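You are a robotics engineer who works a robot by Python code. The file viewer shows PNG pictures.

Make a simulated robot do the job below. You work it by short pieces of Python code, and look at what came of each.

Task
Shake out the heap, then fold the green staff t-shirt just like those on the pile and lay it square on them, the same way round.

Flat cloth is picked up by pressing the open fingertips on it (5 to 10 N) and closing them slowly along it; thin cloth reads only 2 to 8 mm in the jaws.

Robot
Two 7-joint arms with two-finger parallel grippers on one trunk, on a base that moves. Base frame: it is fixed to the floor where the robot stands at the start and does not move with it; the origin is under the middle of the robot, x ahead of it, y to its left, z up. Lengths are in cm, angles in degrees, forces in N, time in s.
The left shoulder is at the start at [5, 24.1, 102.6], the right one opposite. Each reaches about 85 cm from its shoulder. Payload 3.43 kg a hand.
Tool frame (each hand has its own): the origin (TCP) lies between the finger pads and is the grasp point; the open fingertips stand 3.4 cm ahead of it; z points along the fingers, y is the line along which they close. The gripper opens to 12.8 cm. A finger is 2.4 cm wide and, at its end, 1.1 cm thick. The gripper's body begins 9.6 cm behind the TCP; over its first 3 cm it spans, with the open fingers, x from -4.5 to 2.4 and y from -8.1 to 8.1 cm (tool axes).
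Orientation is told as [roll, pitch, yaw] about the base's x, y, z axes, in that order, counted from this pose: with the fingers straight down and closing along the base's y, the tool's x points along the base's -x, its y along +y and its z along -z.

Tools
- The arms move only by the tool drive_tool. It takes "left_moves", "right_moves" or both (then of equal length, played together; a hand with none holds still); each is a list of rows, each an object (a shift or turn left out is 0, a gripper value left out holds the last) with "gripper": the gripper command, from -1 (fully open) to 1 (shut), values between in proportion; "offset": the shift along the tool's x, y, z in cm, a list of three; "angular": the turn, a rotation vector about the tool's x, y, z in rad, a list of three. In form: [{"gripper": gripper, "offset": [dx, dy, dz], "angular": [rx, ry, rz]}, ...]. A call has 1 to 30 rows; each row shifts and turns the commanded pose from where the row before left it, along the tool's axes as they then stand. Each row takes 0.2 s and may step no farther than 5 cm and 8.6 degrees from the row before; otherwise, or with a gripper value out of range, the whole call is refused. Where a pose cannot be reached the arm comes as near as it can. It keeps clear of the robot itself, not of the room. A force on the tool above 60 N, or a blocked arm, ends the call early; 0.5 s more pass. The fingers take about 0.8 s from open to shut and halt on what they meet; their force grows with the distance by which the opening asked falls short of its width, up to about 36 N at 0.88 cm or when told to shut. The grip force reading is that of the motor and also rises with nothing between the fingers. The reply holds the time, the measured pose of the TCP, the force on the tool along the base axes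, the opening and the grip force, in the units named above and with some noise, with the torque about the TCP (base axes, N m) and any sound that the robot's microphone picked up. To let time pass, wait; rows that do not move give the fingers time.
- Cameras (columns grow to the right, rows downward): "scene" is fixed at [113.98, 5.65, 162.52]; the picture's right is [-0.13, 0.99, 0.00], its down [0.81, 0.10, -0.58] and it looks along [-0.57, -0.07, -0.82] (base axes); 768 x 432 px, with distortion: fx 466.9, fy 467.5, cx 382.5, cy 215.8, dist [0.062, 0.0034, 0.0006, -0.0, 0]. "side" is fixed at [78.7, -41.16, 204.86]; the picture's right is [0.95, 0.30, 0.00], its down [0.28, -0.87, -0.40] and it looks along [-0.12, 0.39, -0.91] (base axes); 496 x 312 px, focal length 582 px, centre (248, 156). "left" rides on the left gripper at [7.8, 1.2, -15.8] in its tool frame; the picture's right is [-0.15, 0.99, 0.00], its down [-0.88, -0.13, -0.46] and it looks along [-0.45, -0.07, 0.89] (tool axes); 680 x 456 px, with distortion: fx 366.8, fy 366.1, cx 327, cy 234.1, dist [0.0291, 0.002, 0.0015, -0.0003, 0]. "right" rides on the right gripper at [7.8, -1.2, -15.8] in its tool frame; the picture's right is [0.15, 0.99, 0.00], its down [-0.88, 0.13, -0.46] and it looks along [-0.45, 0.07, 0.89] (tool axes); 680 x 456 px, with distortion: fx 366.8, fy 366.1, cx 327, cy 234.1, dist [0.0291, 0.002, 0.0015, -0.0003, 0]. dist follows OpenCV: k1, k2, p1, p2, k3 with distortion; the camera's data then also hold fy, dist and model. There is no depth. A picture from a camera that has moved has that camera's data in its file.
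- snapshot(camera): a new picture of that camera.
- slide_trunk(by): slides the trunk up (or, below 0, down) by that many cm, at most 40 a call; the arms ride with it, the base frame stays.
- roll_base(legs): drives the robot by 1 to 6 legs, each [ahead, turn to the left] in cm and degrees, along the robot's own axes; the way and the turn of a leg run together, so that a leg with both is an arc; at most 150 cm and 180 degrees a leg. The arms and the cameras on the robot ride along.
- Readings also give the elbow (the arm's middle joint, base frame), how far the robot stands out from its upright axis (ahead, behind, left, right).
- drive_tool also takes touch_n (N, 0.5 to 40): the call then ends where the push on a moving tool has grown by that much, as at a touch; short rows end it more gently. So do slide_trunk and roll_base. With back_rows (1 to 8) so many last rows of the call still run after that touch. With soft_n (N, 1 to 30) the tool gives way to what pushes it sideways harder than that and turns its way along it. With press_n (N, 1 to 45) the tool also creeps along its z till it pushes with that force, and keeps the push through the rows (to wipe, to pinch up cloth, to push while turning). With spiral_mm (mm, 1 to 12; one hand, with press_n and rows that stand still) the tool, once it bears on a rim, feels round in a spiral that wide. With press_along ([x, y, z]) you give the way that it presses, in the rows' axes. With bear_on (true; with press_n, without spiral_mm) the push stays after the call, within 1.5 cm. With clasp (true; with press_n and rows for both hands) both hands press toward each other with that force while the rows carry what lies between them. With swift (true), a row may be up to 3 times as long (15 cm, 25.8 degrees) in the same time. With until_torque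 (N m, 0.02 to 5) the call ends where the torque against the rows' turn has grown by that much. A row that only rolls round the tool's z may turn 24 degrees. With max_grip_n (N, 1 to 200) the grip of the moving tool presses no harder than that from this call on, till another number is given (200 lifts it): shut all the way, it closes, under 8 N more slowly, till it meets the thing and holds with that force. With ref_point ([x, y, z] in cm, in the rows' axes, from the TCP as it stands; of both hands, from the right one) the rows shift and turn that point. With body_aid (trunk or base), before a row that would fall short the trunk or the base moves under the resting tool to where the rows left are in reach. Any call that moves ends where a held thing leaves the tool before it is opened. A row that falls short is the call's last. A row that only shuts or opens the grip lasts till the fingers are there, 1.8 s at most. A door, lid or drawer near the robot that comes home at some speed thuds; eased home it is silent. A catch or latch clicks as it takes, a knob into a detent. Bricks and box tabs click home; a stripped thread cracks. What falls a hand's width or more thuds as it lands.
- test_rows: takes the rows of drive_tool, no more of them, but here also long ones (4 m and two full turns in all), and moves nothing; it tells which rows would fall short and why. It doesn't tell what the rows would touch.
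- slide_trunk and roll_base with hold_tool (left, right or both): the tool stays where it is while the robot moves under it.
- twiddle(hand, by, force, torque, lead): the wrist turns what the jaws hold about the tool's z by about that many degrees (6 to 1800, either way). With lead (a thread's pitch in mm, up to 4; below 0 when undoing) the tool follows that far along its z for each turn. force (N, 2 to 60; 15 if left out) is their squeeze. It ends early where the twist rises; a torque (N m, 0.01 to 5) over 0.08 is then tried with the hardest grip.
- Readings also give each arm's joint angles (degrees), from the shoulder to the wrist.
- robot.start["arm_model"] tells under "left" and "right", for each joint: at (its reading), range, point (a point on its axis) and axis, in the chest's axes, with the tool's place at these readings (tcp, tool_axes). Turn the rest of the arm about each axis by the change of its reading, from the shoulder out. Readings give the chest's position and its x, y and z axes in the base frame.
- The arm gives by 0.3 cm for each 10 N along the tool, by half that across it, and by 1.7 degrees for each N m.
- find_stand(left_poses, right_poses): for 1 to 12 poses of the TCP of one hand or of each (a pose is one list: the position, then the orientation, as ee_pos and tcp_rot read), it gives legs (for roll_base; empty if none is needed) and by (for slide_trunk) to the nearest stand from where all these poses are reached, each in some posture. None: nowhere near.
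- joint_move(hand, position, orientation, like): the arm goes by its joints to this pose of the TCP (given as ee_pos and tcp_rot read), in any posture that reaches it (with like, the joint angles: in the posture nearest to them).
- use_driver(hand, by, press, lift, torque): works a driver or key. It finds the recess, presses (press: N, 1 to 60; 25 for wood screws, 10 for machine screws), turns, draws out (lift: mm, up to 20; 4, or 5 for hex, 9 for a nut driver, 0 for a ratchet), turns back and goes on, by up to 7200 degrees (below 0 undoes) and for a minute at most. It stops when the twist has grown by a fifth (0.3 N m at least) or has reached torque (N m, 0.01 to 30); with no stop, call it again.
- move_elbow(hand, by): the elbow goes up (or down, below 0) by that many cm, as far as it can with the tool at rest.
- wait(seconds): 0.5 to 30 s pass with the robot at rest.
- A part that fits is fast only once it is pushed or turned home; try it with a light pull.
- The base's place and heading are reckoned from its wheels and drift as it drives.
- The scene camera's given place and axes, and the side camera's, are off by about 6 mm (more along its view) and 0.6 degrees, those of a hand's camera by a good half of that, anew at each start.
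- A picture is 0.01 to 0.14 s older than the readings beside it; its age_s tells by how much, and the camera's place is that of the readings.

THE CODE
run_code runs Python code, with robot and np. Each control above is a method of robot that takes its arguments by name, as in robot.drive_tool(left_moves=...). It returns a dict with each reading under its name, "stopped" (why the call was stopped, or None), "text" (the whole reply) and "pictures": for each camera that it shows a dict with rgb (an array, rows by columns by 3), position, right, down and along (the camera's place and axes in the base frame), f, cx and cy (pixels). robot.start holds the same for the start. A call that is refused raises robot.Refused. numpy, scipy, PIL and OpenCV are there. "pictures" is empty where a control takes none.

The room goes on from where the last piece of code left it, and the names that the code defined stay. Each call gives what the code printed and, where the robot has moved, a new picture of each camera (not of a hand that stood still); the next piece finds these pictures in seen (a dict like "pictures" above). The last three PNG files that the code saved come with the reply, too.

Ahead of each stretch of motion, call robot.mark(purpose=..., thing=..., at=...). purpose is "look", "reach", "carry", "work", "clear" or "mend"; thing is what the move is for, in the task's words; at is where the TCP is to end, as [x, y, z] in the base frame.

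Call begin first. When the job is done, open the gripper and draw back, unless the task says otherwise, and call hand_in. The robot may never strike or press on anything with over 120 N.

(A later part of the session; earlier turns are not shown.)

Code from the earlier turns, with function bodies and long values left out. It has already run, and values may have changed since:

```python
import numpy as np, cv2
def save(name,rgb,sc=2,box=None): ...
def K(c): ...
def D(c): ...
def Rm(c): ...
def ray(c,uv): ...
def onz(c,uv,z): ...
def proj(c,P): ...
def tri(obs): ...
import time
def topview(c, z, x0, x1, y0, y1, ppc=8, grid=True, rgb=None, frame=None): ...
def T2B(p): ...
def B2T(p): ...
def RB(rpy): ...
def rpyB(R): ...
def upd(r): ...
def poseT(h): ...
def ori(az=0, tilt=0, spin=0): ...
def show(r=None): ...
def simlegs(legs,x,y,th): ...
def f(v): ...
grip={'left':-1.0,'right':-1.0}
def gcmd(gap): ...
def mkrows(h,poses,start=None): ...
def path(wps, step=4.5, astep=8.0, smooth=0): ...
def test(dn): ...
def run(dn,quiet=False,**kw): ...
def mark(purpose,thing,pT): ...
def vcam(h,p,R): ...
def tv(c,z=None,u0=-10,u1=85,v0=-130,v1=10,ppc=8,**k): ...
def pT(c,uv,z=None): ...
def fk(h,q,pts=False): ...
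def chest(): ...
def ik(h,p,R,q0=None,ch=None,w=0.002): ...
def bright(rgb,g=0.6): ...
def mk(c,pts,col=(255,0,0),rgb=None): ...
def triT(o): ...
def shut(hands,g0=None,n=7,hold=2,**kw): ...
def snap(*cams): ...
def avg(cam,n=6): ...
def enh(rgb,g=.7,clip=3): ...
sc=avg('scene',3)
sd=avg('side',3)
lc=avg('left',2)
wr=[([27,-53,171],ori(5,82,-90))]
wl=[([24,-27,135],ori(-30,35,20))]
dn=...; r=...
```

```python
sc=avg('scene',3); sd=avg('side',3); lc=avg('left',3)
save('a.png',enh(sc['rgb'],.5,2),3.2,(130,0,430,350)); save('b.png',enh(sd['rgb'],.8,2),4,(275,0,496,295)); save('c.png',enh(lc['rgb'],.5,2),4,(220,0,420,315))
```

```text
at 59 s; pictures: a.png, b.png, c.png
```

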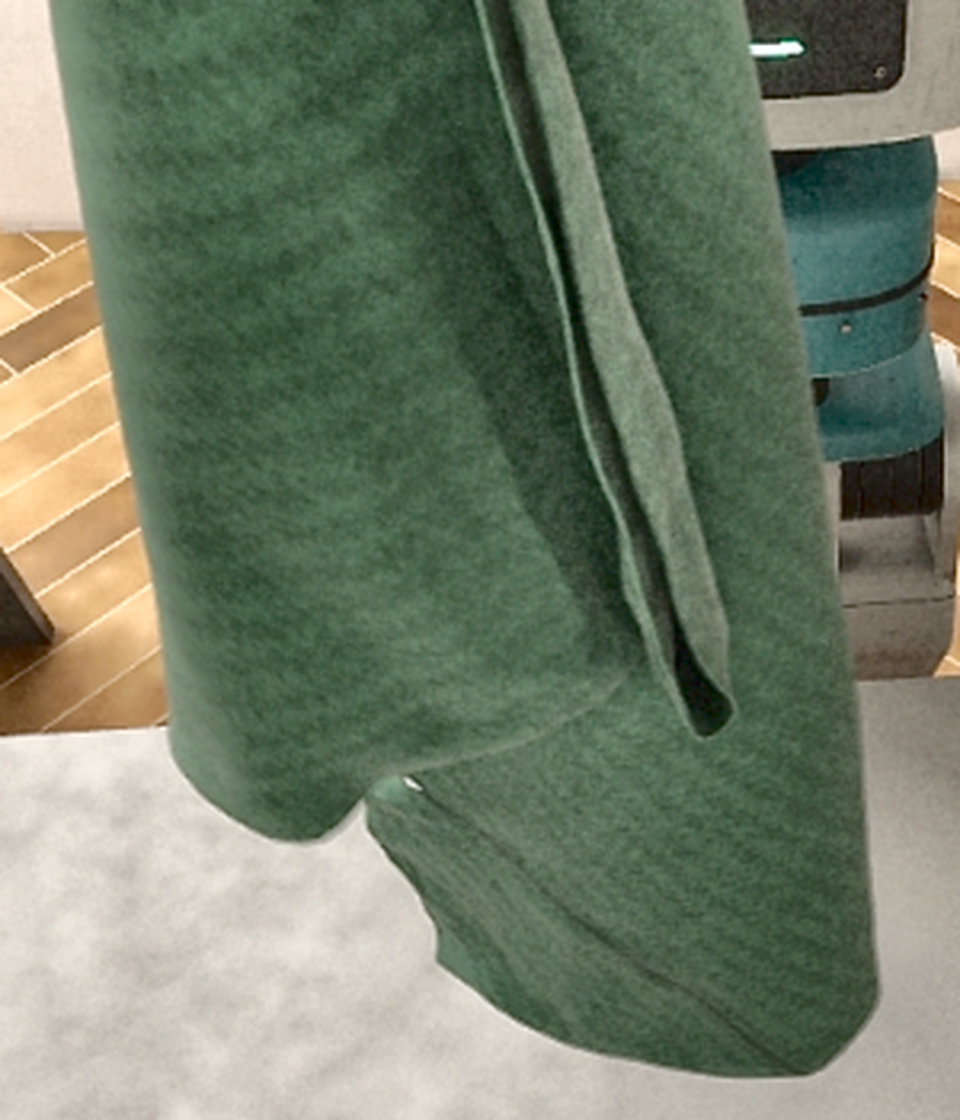

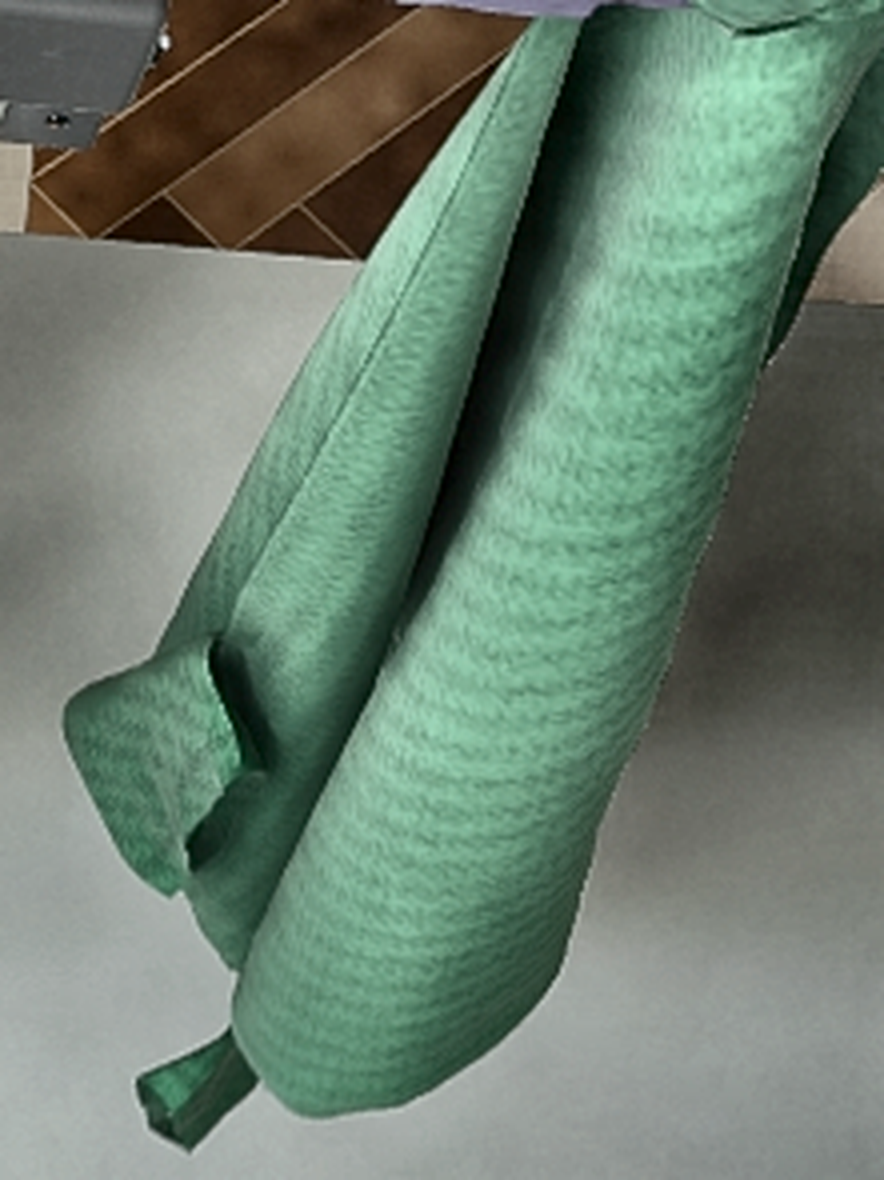

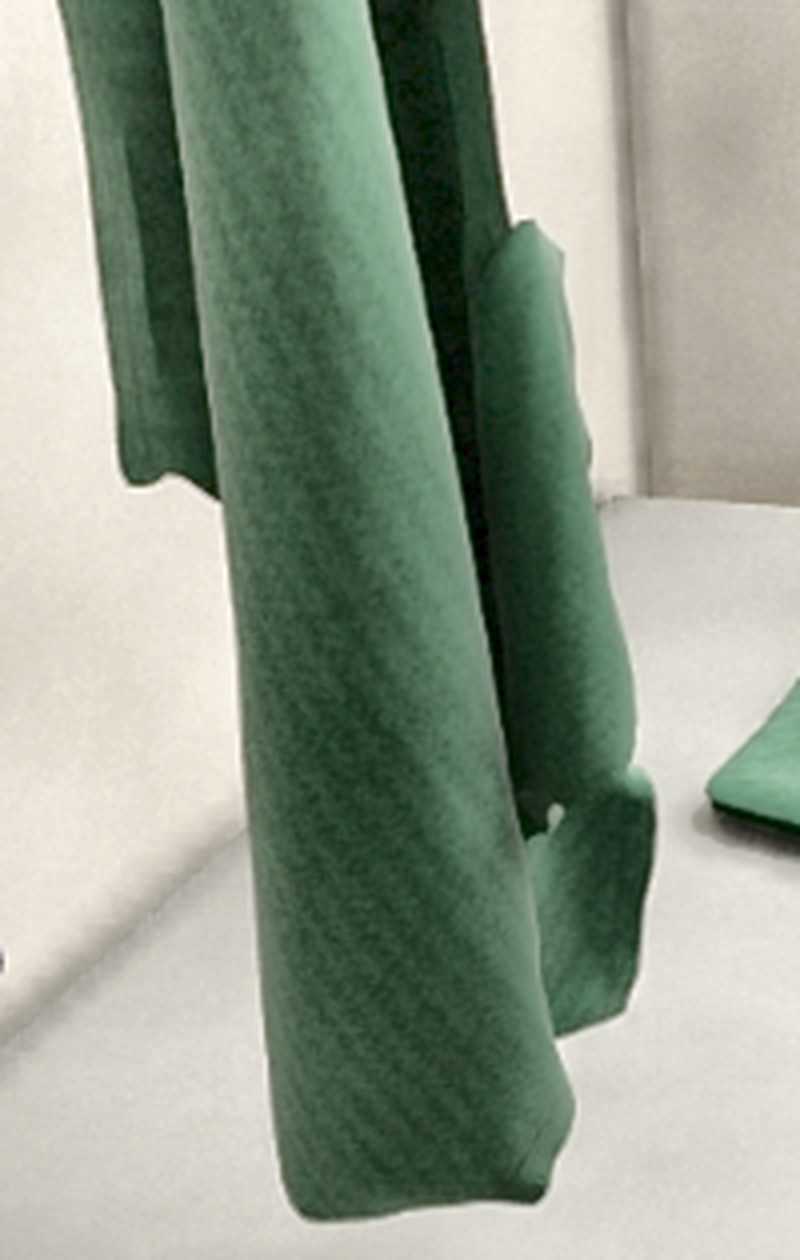

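```python
for n,o in (('hemB',[(lc,(253,120)),(sc,(352,229))]),('slvA top',[(lc,(352,55)),(sd,(291,177))]),('slvA top b',[(lc,(352,55)),(sd,(328,158))]),('slvA top c',[(lc,(360,64)),(sd,(328,158))]),('slvA bot',[(lc,(378,190)),(sd,(318,223))]),('slvA bot b',[(lc,(378,180)),(sd,(291,180))]),('slvB tip',[(lc,(383,197)),(sd,(309,270)),(sc,(247,249))]),('slvB low',[(lc,(377,253)),(sd,(322,287)),(sc,(267,300))]),('bot',[(lc,(355,299)),(sc,(383,336))]),('bot2',[(lc,(297,304)),(sc,(383,336))]),('bot3',[(lc,(355,299)),(sc,(404,310))])):
    print(n,triT(o))
def epi(c,uv,zs,c2,rgb,col):
    for z in zs:
        p=onz(c,uv,z); q=proj(c2,p)[0]; cv2.circle(rgb,(int(round(q[0])),int(round(q[1]))),1,col,-1)
        
im=enh(lc['rgb'],.5,2)
for uv,col in (((291,177),(255,0,0)),((328,158),(255,255,0)),((318,223),(0,255,255)),((340,193),(255,0,255)),((333,241),(255,255,255))):
    epi(sd,uv,range(95,140,5),lc,im,col)
save('a.png',im,4,(220,0,420,315))
```

```text
hemB (array([ 36.31, -46.36, 127.68]), [0.03, 0.03])
slvA top (array([ 20.59, -53.76, 133.76]), [2.62, 2.62])
slvA top b (array([ 22.84, -52.31, 134.42]), [0.12, 0.12])
slvA top c (array([ 22.41, -52.2 , 133.5 ]), [0.7, 0.7])
slvA bot (array([ 23.08, -55.04, 113.72]), [1.01, 1.01])
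slvA bot b (array([ 18.96, -49.66, 119.03]), [0.06, 0.06])
slvB tip (array([ 24.25, -61.27, 107.72]), [0.45, 0.78, 0.7])
slvB low (array([ 26.7 , -60.96,  94.48]), [0.35, 0.52, 0.26])
bot (array([ 28.94, -46.53,  90.57]), [4.59, 4.59])
bot2 (array([ 33.87, -42.93,  94.07]), [0.45, 0.45])
bot3 (array([ 26.65, -43.09,  95.  ]), [4.66, 4.66])
at 59 s; pictures: a.png
```

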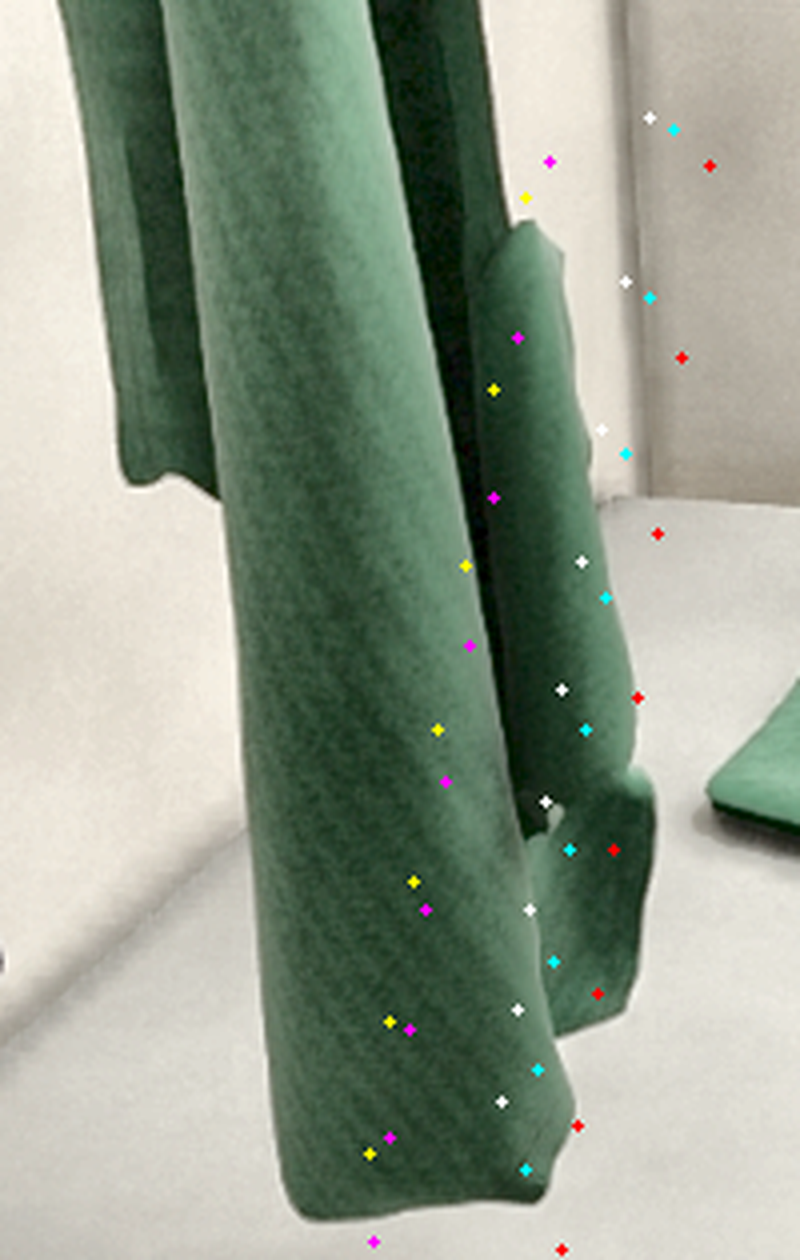

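```python
pl=[11,-41,123];Rl=ori(-44,72,136)
print(ik('left',pl,Rl)); print(proj(vcam('left',np.array(pl,float),Rl),T2B([[22.8,-52.3,134.4],[19,-49.7,119],[26,-56,108]])))
dn=path({'left':[(pl,Rl,gcmd(8))]},step=4); t_=test(dn)
if 'every row' in t_['text']:
    mark('reach','sleeve of the green staff t-shirt',pl); r=run(dn)
    lc2=avg('left',3); sd2=avg('side',2)
    save('a.png',enh(lc2['rgb'],.5,2),3.2,(170,0,500,330))
```

```text
(array([ 145.82,   58.2 , -114.04,  142.  ,  -97.15,   31.53,   53.17]), np.float64(5.076489641691977))
[[ 283.14 -114.76]
 [ 335.92  158.6 ]
 [ 339.79  192.38]]
6 rows: left hand would fall short: row 3, 4, 5, 6 (row 3: joint 4 at its end (1 is at the shoulder); short by 3.7 cm and 2.0 degrees; the last pose is in reach with the trunk moved by -10.0 cm; with body_aid the robot looks for a place from which the rows are in reach)
at 61 s; pictures: scene, side
```

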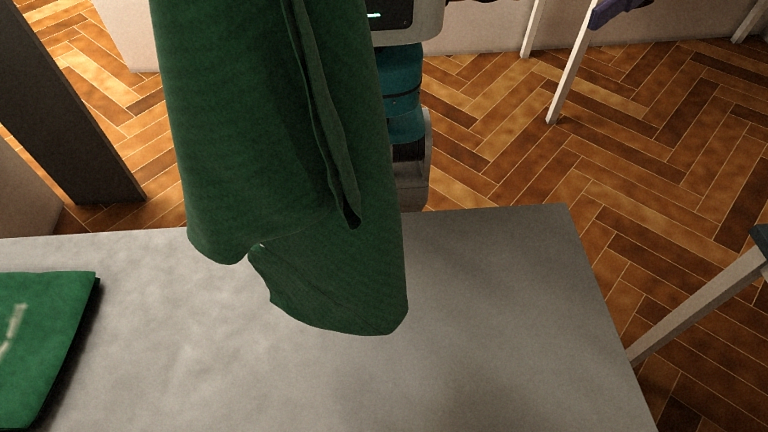

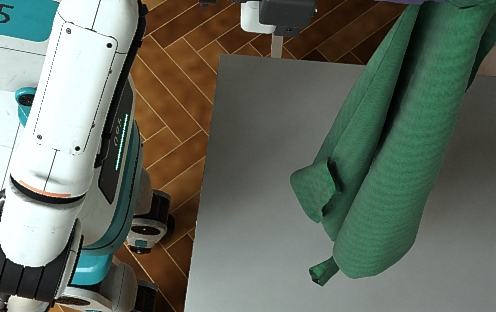

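```python
pl=[18,-36,119];Rl=ori(-52,72,128)
pr=[35,-55,166];Rr=ori(-15,88,-110)
print(ik('left',pl,Rl),ik('right',pr,Rr))
dn=path({'left':[(pl,Rl,gcmd(8))],'right':[(pr,Rr)]},step=2.5); t_=test(dn)
if 'every row' in t_['text']:
    mark('reach','sleeve of the green staff t-shirt',pl); r=run(dn)
    time.sleep(2.4)
```

```text
(array([ 109.2 ,   76.39, -101.02,  141.41, -111.03,   22.35,   31.49]), np.float64(0.0074911398554800114)) (array([ 151.83,    0.24, -106.62,   45.6 , -109.22,   73.57,  -28.76]), np.float64(0.0006385538344970635))
10 rows: every row is in reach
stopped: None
left T [ 17.91 -35.99 118.85] rpyT [  0.4   71.7  127.95] F [2.5, 0.0, 1.3] gap 7.98 gf 0.0 q [124.0, 75.3, -116.7, 141.2, -111.1, 18.8, 33.2] elbT [-11.35   7.49 127.2 ]
right T [ 35.08 -55.08 165.96] rpyT [  88.3     4.8  -105.15] F [-2.2, -0.3, 0.1] gap 0.24 gf 35.7 q [151.9, 0.4, -106.9, 45.8, -109.4, 73.3, -28.7] elbT [ -3.07 -68.43 149.6 ]
t 64.7 baseT [-24.16 -46.58] 1.15 chest z 122.53
at 65 s; pictures: scene, right, left, side
```

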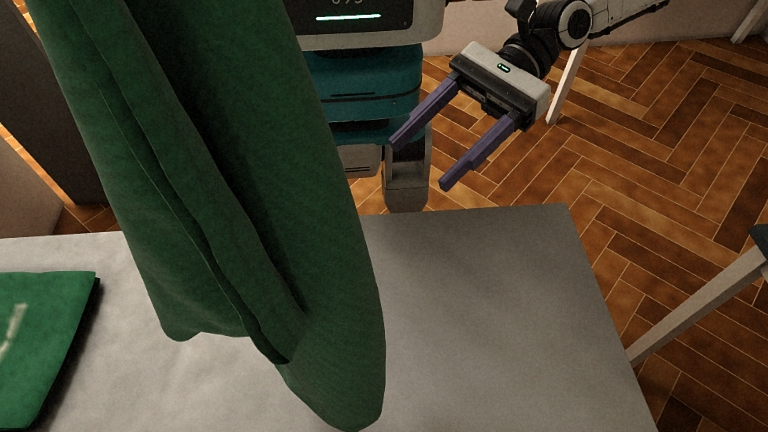

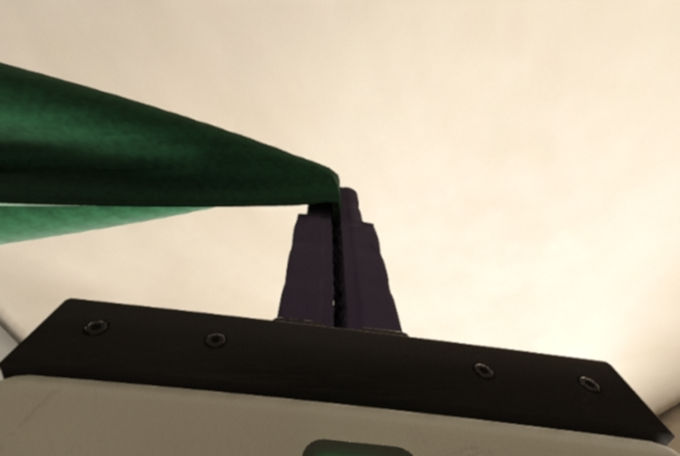

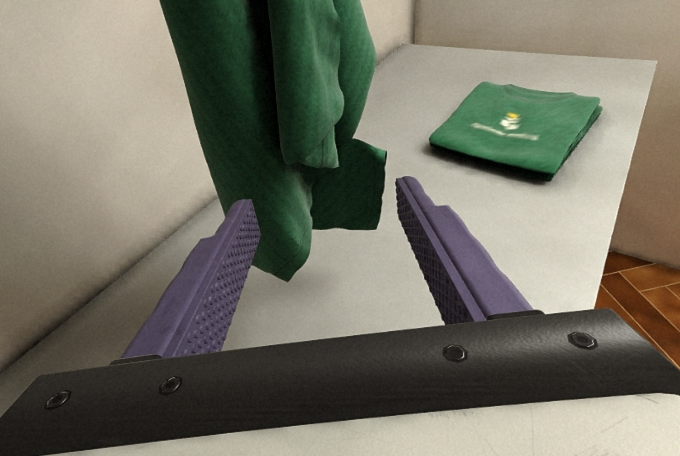

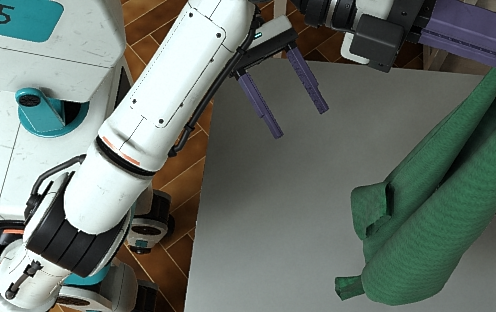

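```python
lc2,sd2,sc2=snap('left','side','scene')
save('a.png',enh(lc2['rgb'],.5,2),3.2,(170,0,500,330)); save('b.png',enh(sd2['rgb'],.8,2),4,(275,0,496,295))
```

```text
at 67 s; pictures: a.png, b.png
```

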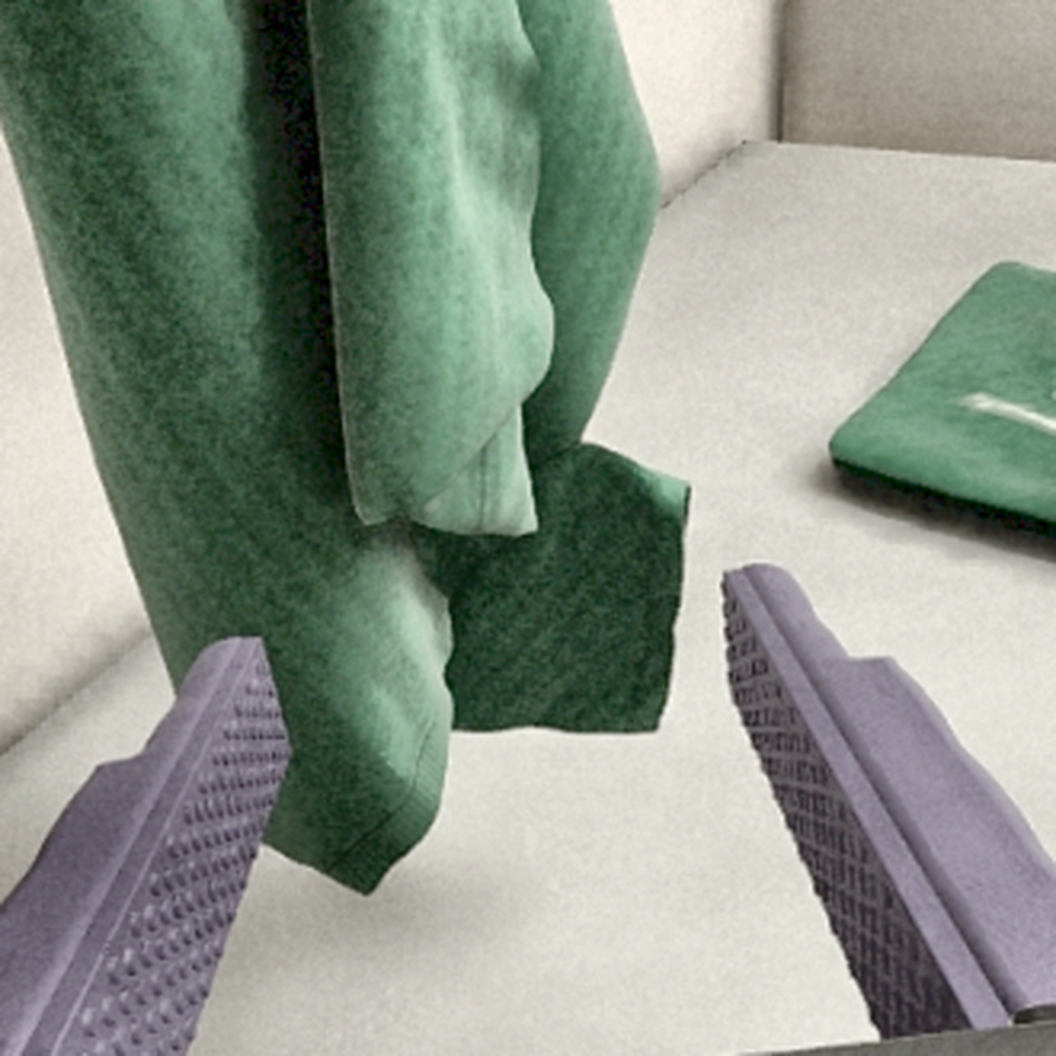

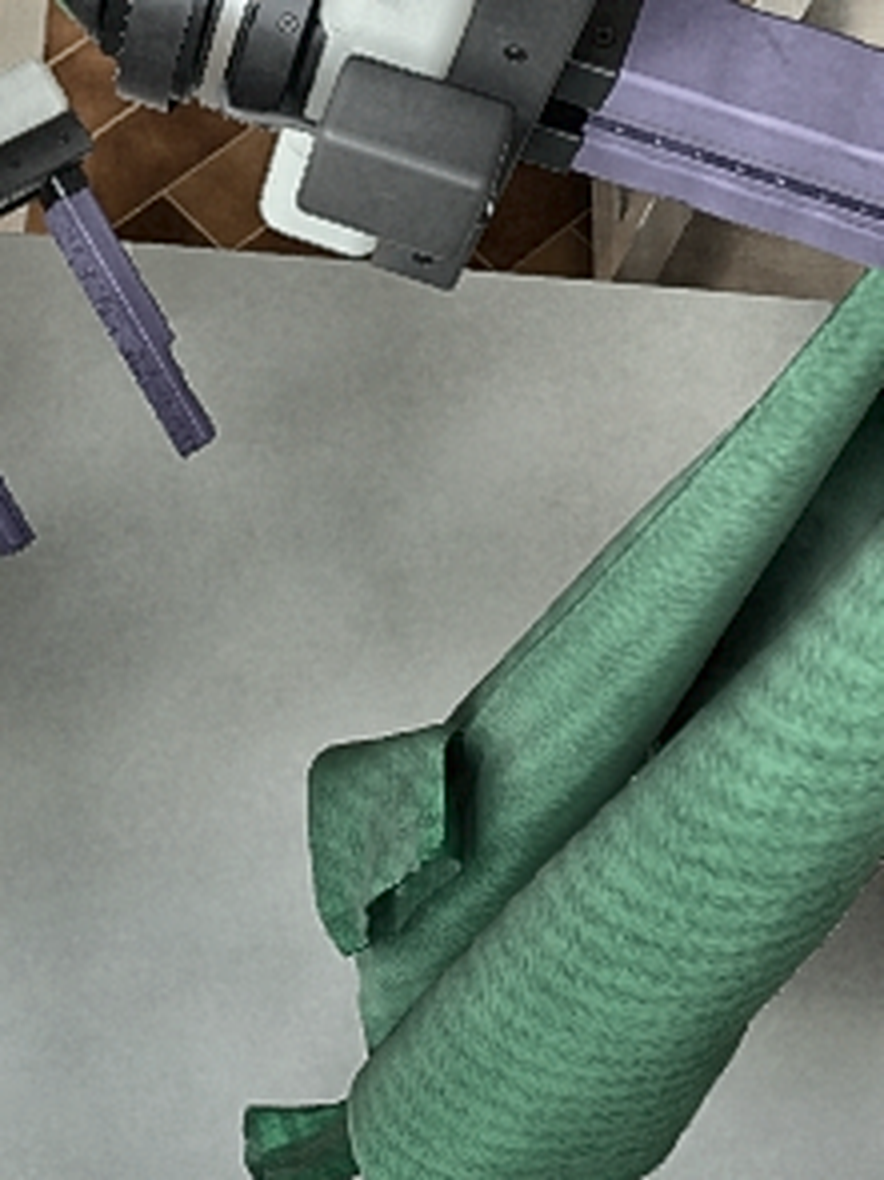

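```python
lc2,sd2=snap('left','side')
im=enh(lc2['rgb'],.5,2)
for uv,col in (((353,192),(255,0,0)),((362,238),(0,255,255)),((368,262),(255,255,0)),((353,215),(255,0,255)),((366,248),(255,255,255))):
    epi(sd2,uv,range(98,126,2),lc2,im,col)
    print(uv,[tuple(pT(sd2,uv,z)[:2].round(1)) for z in (104,108,112,116)])
save('a.png',im,5,(240,60,420,220)); save('b.png',enh(sd2['rgb'],.8,2),8,(325,165,435,305))
for n,o in (('tip',[(lc2,(342,112)),(sd2,(362,238))]),('sh',[(lc2,(338,166)),(sd2,(368,262))]),('bl',[(lc2,(283,163)),(sd2,(353,192))])): print(n,triT(o))
```

```text
(353, 192) [(np.float64(31.0), np.float64(-44.9)), (np.float64(30.4), np.float64(-46.4)), (np.float64(29.8), np.float64(-48.0)), (np.float64(29.2), np.float64(-49.6))]
(362, 238) [(np.float64(32.9), np.float64(-53.5)), (np.float64(32.2), np.float64(-54.7)), (np.float64(31.5), np.float64(-55.9)), (np.float64(30.8), np.float64(-57.1))]
(368, 262) [(np.float64(34.0), np.float64(-57.7)), (np.float64(33.3), np.float64(-58.8)), (np.float64(32.6), np.float64(-59.8)), (np.float64(31.8), np.float64(-60.9))]
(353, 215) [(np.float64(31.2), np.float64(-49.3)), (np.float64(30.5), np.float64(-50.7)), (np.float64(29.9), np.float64(-52.1)), (np.float64(29.3), np.float64(-53.5))]
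(366, 248) [(np.float64(33.6), np.float64(-55.2)), (np.float64(32.9), np.float64(-56.4)), (np.float64(32.2), np.float64(-57.5)), (np.float64(31.5), np.float64(-58.7))]
tip (array([ 31.3 , -56.11, 112.39]), [0.15, 0.15])
sh (array([ 34.02, -57.66, 103.59]), [0.08, 0.08])
bl (array([ 30.76, -47.12, 111.59]), [1.08, 1.08])
at 67 s; pictures: a.png, b.png
```

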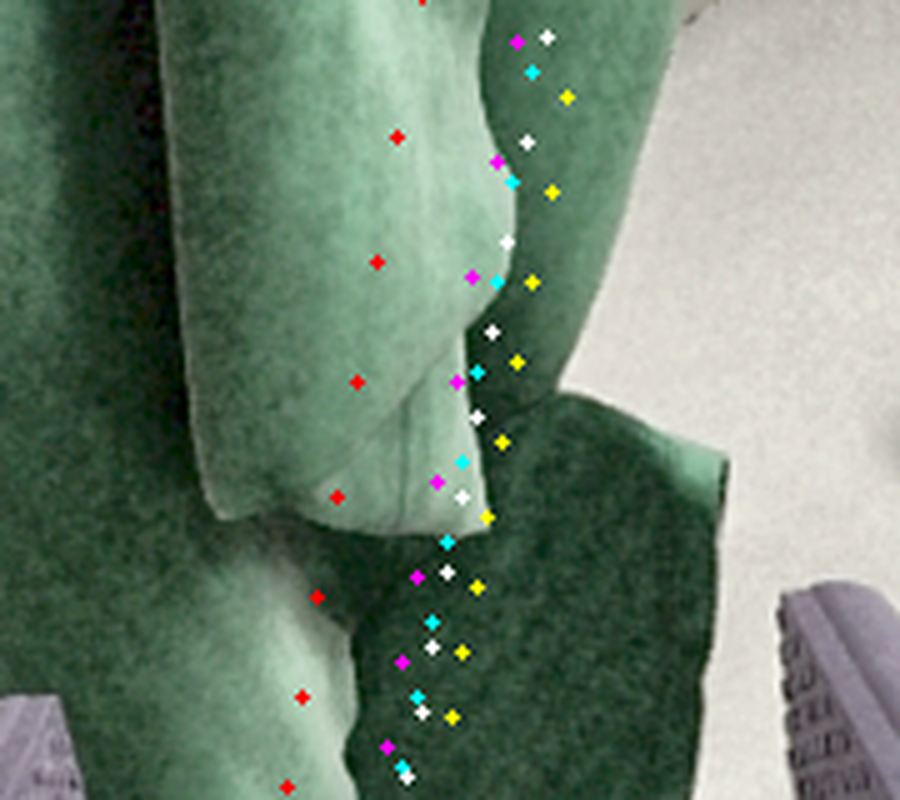

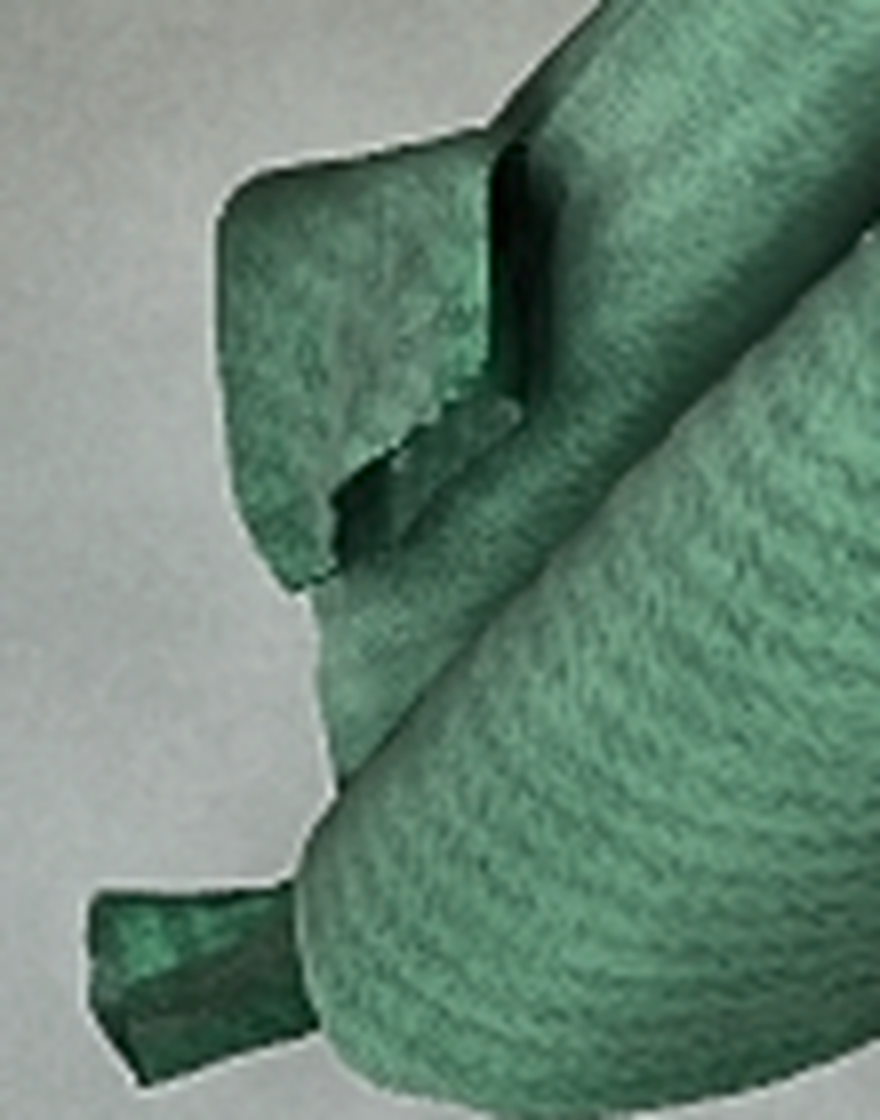

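```python
Rg=ori(-70,76,110); pg=np.array([31.7,-49.0,109.8]); pre=pg-9.5*Rg[:,2]
dn=path({'left':[(pre,Rg,gcmd(6.5))]},step=3); t_=test(dn)
if 'every row' in t_['text']:
    mark('reach','shoulder of the green staff t-shirt',pg); r=run(dn)
    lc3,sd3=snap('left','side')
    save('a.png',mk(lc3,[pg,pg+3.25*Rg[:,1],pg-3.25*Rg[:,1],[33.7,-54,104]],rgb=enh(lc3['rgb'],.5,2)),3.2,(170,0,500,330)); save('b.png',enh(sd3['rgb'],.8,2),6,(290,100,435,305))
```

```text
5 rows: every row is in reach
stopped: None
left T [ 28.59 -40.37 112.19] rpyT [  0.6   76.   110.55] F [2.2, 0.2, -0.2] gap 6.47 gf 0.0 q [76.4, 54.6, -81.0, 104.9, -42.0, 25.6, -58.6] elbT [ -0.6    2.27 118.2 ]
right T [ 35.05 -55.06 165.99] rpyT [  88.3     4.8  -105.25] F [-2.2, -2.5, -0.4] gap 0.24 gf 35.6 q [151.9, 0.3, -106.9, 45.7, -109.3, 73.3, -28.8] elbT [ -3.05 -68.33 149.6 ]
t 68.3 baseT [-24.16 -46.58] 1.15 chest z 122.51
at 68 s; pictures: scene, left, side, a.png, b.png
```

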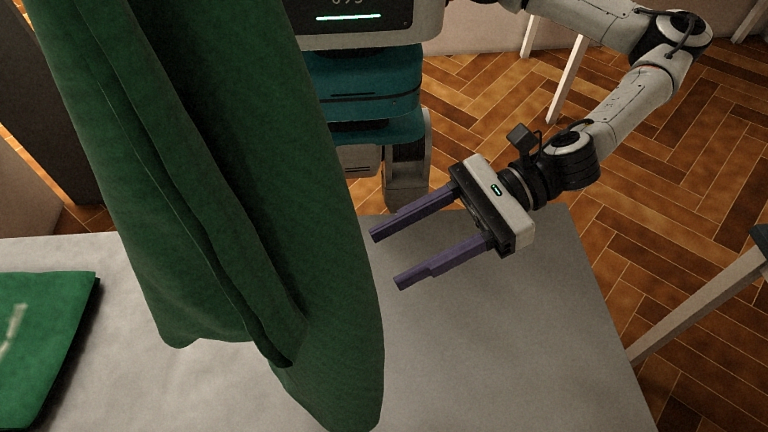

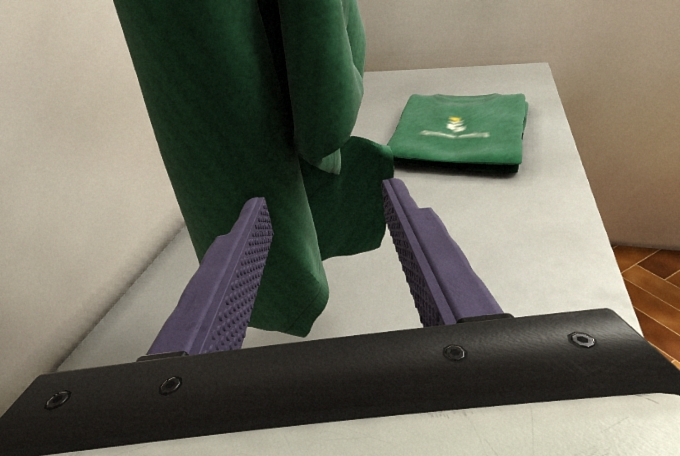

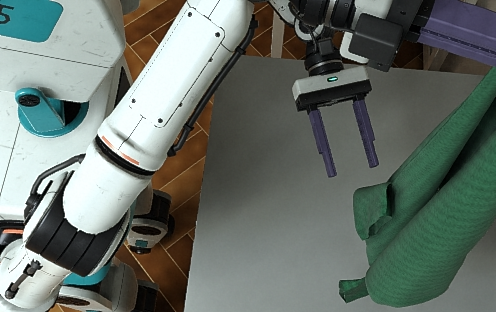

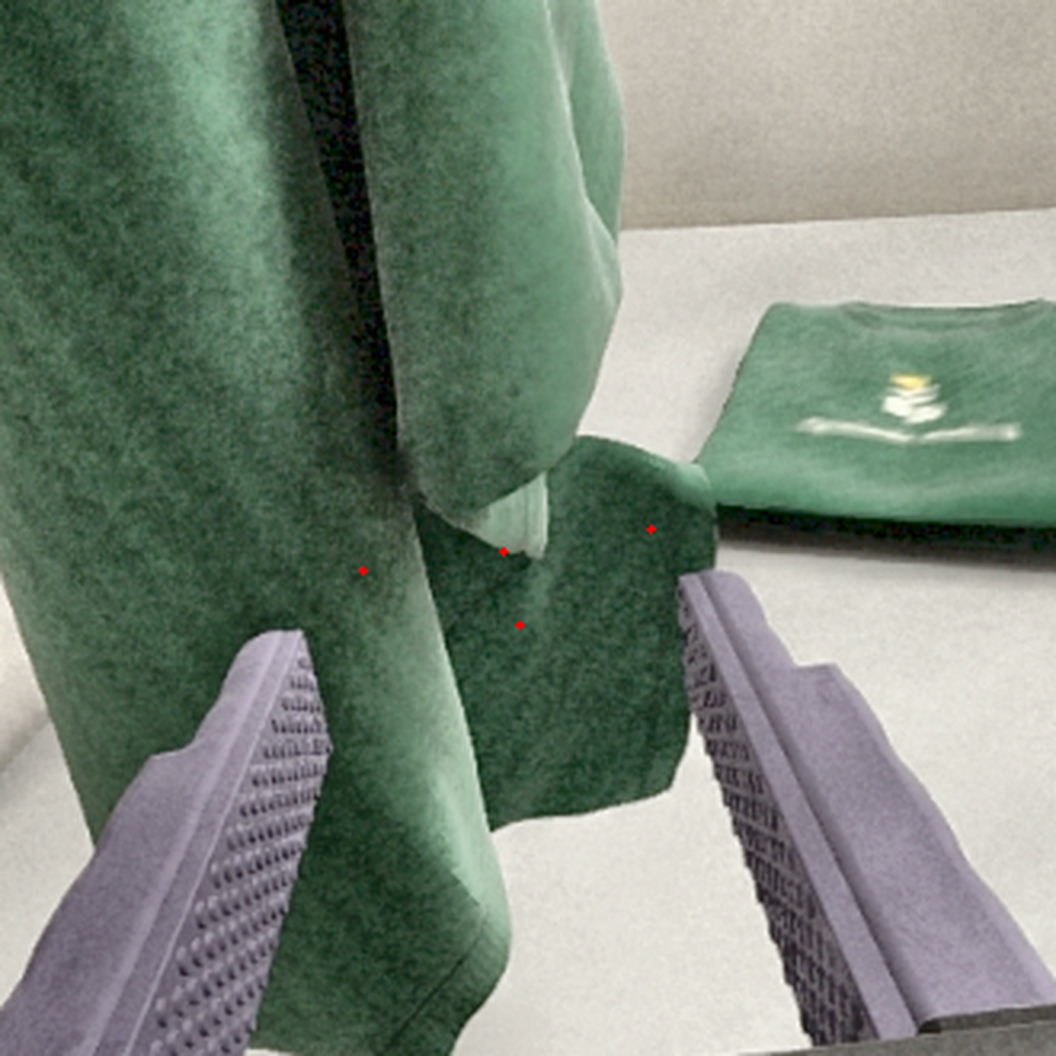

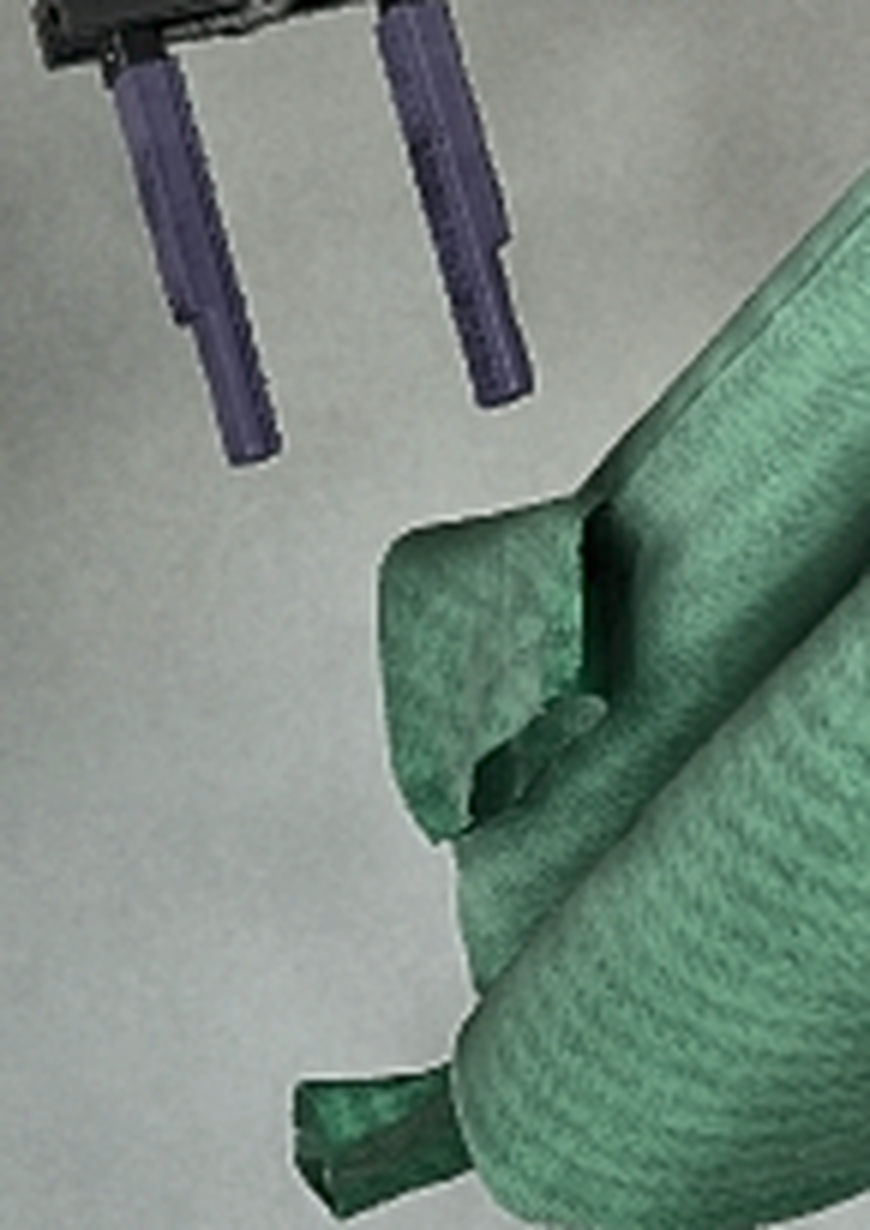

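```python
for n,o in (('seam',[(lc2,(320,165.5)),(lc3,(335,173))]),('turn',[(lc2,(338,166)),(lc3,(340,174)),(sd3,(367,264))]),('cone',[(lc2,(284,163)),(lc3,(305,157))]),('cone',[(lc2,(284,163)),(lc3,(312,160))]),('tip',[(lc2,(342,112)),(lc3,(364,92)),(sd3,(363,240))]),('collar',[(lc2,(286,279)),(lc3,(306,337))])): print(n,triT(o))
im=enh(lc3['rgb'],.5,2)
for uv,col in (((284,163),(255,0,0)),((320,165.5),(0,255,255))):
    epi(lc2,uv,range(98,120,1),lc3,im,col)
save('a.png',im,6,(260,80,400,220))
```

```text
seam (array([ 32.61, -52.78, 107.24]), [0.02, 0.02])
turn (array([ 34.04, -57.93, 103.56]), [0.15, 0.18, 0.12])
cone (array([ 32.15, -47.1 , 111.76]), [0.31, 0.31])
cone (array([ 31.54, -46.59, 112.06]), [0.12, 0.12])
tip (array([ 31.15, -56.4 , 112.43]), [0.22, 0.55, 0.44])
collar (array([ 34.73, -44.67,  94.16]), [0.08, 0.08])
at 68 s; pictures: a.png
```

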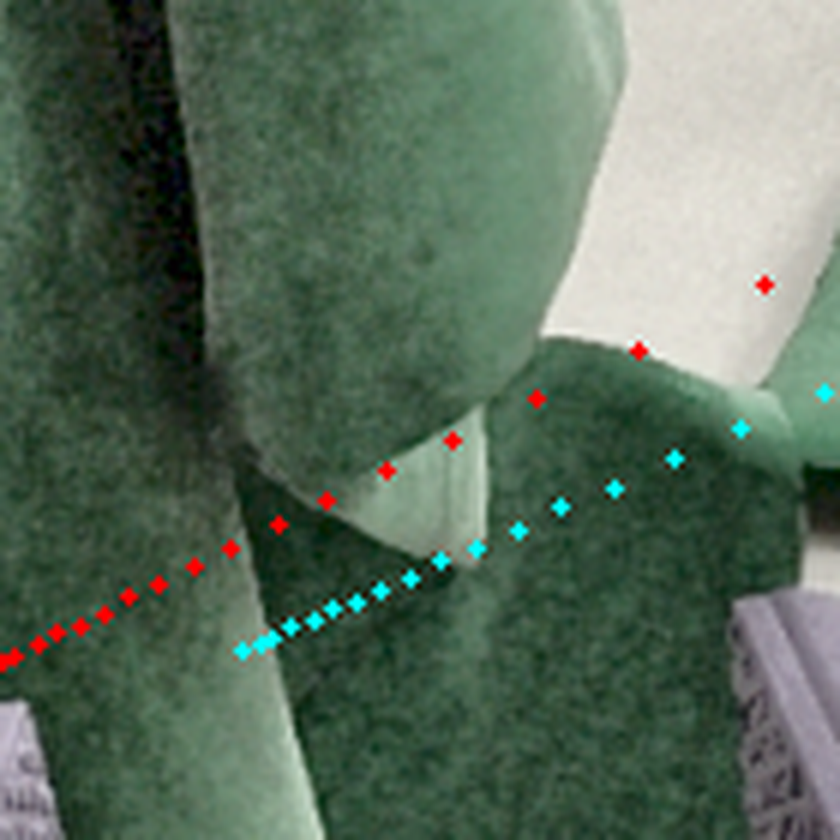

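```python
Rg=ori(-78,84,102); pg=np.array([32.4,-51.8,109.5])
dn=path({'left':[(pg-8*Rg[:,2],Rg,gcmd(4.8)),(pg,Rg,gcmd(4.8))]},step=2.2,smooth=1); t_=test(dn)
if 'every row' in t_['text']:
    r=run(dn)
    lc4,sd4=snap('left','side')
    save('a.png',enh(lc4['rgb'],.5,2),3.2,(170,0,500,330)); save('b.png',enh(sd4['rgb'],.8,2),6,(290,100,435,305))
```

```text
7 rows: every row is in reach
stopped: None
left T [ 32.41 -51.74 109.4 ] rpyT [-2.2  83.9  99.85] F [0.7, 0.6, 0.9] gap 4.76 gf 0.0 q [65.5, 30.2, -72.1, 83.1, -37.2, 31.0, -75.6] elbT [  6.   -7.7 111.5]
right T [ 35.05 -55.06 165.98] rpyT [  88.3     4.8  -105.15] F [-1.6, -1.2, -1.1] gap 0.24 gf 36.0 q [151.9, 0.3, -106.9, 45.7, -109.3, 73.3, -28.8] elbT [ -3.05 -68.33 149.6 ]
t 71.1 baseT [-24.16 -46.58] 1.15 chest z 122.51
at 71 s; pictures: scene, left, side, a.png, b.png
```

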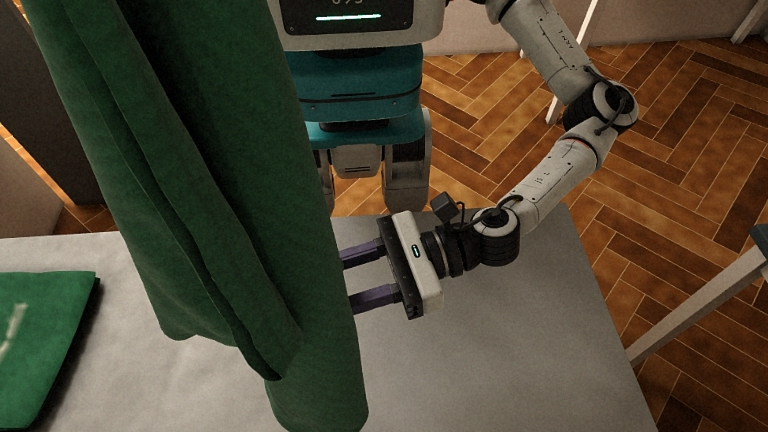

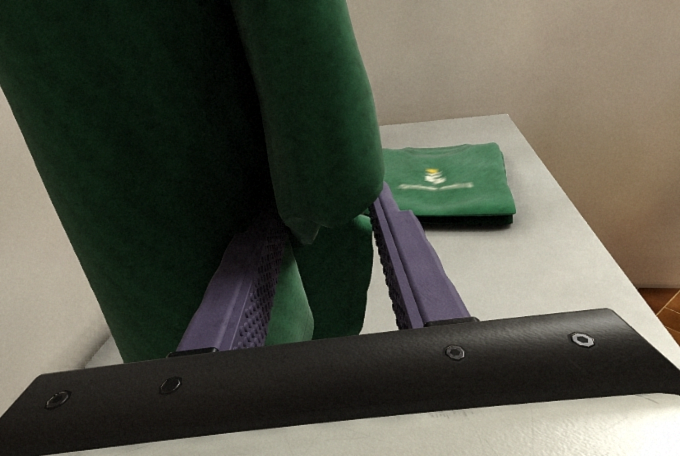

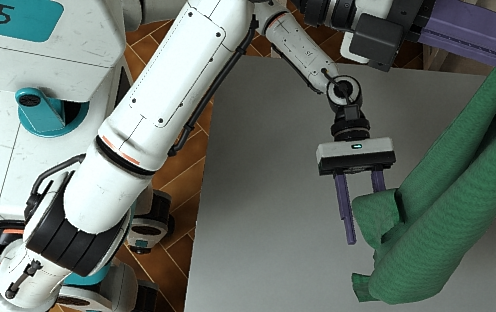

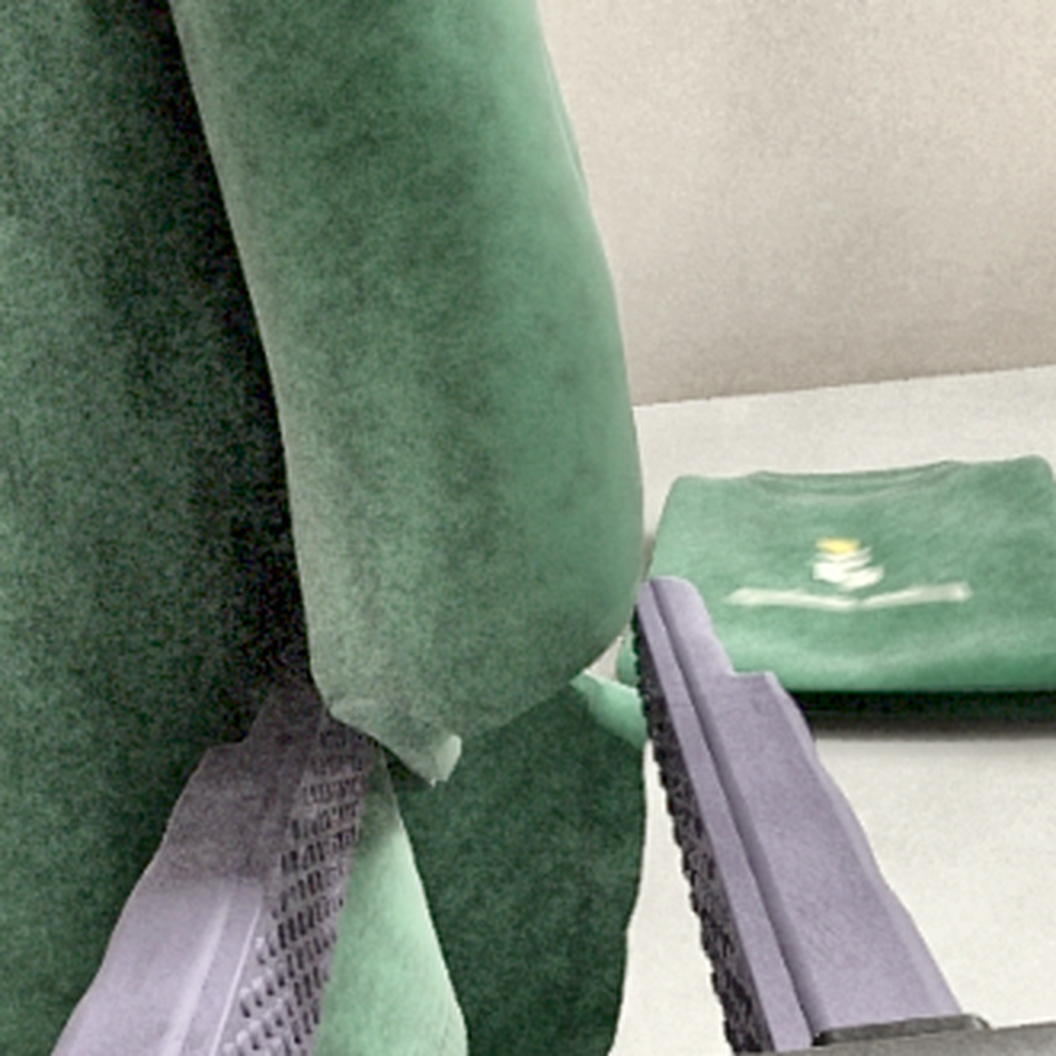

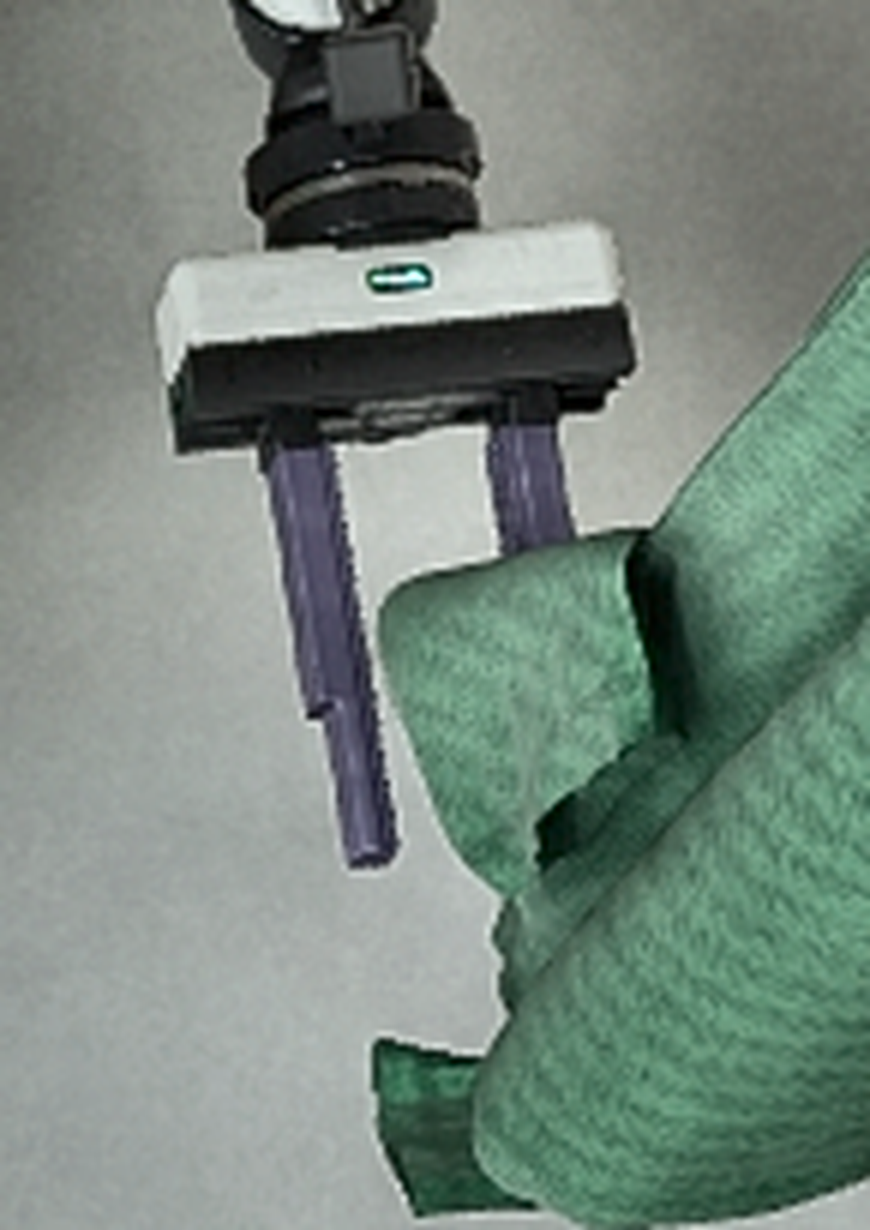

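```python
pg=np.array([32.8,-52.0,110.6])
mark('work','shoulder of the green staff t-shirt',pg)
dn={'left':[(pg,Rg,gcmd(3.5)),(pg,Rg,1.0),(pg,Rg,1.0)]}
r=run(dn)
lc4,sd4=snap('left','side')
save('a.png',enh(lc4['rgb'],.5,2),3.2,(170,0,500,330))
```

```text
stopped: None
left T [ 32.86 -52.01 110.66] rpyT [-2.5  83.8  99.45] F [1.0, -0.4, -0.1] gap 0.28 gf 36.3 q [67.3, 29.6, -72.4, 82.4, -37.3, 31.4, -74.0] elbT [  6.54  -8.01 112.29]
right T [ 35.05 -55.07 165.99] rpyT [  88.3     4.8  -105.15] F [-1.8, -0.7, -0.3] gap 0.24 gf 36.2 q [151.9, 0.3, -106.9, 45.7, -109.3, 73.3, -28.8] elbT [ -3.05 -68.33 149.6 ]
t 72.8 baseT [-24.16 -46.58] 1.15 chest z 122.51
at 73 s; pictures: scene, left, side, a.png
```

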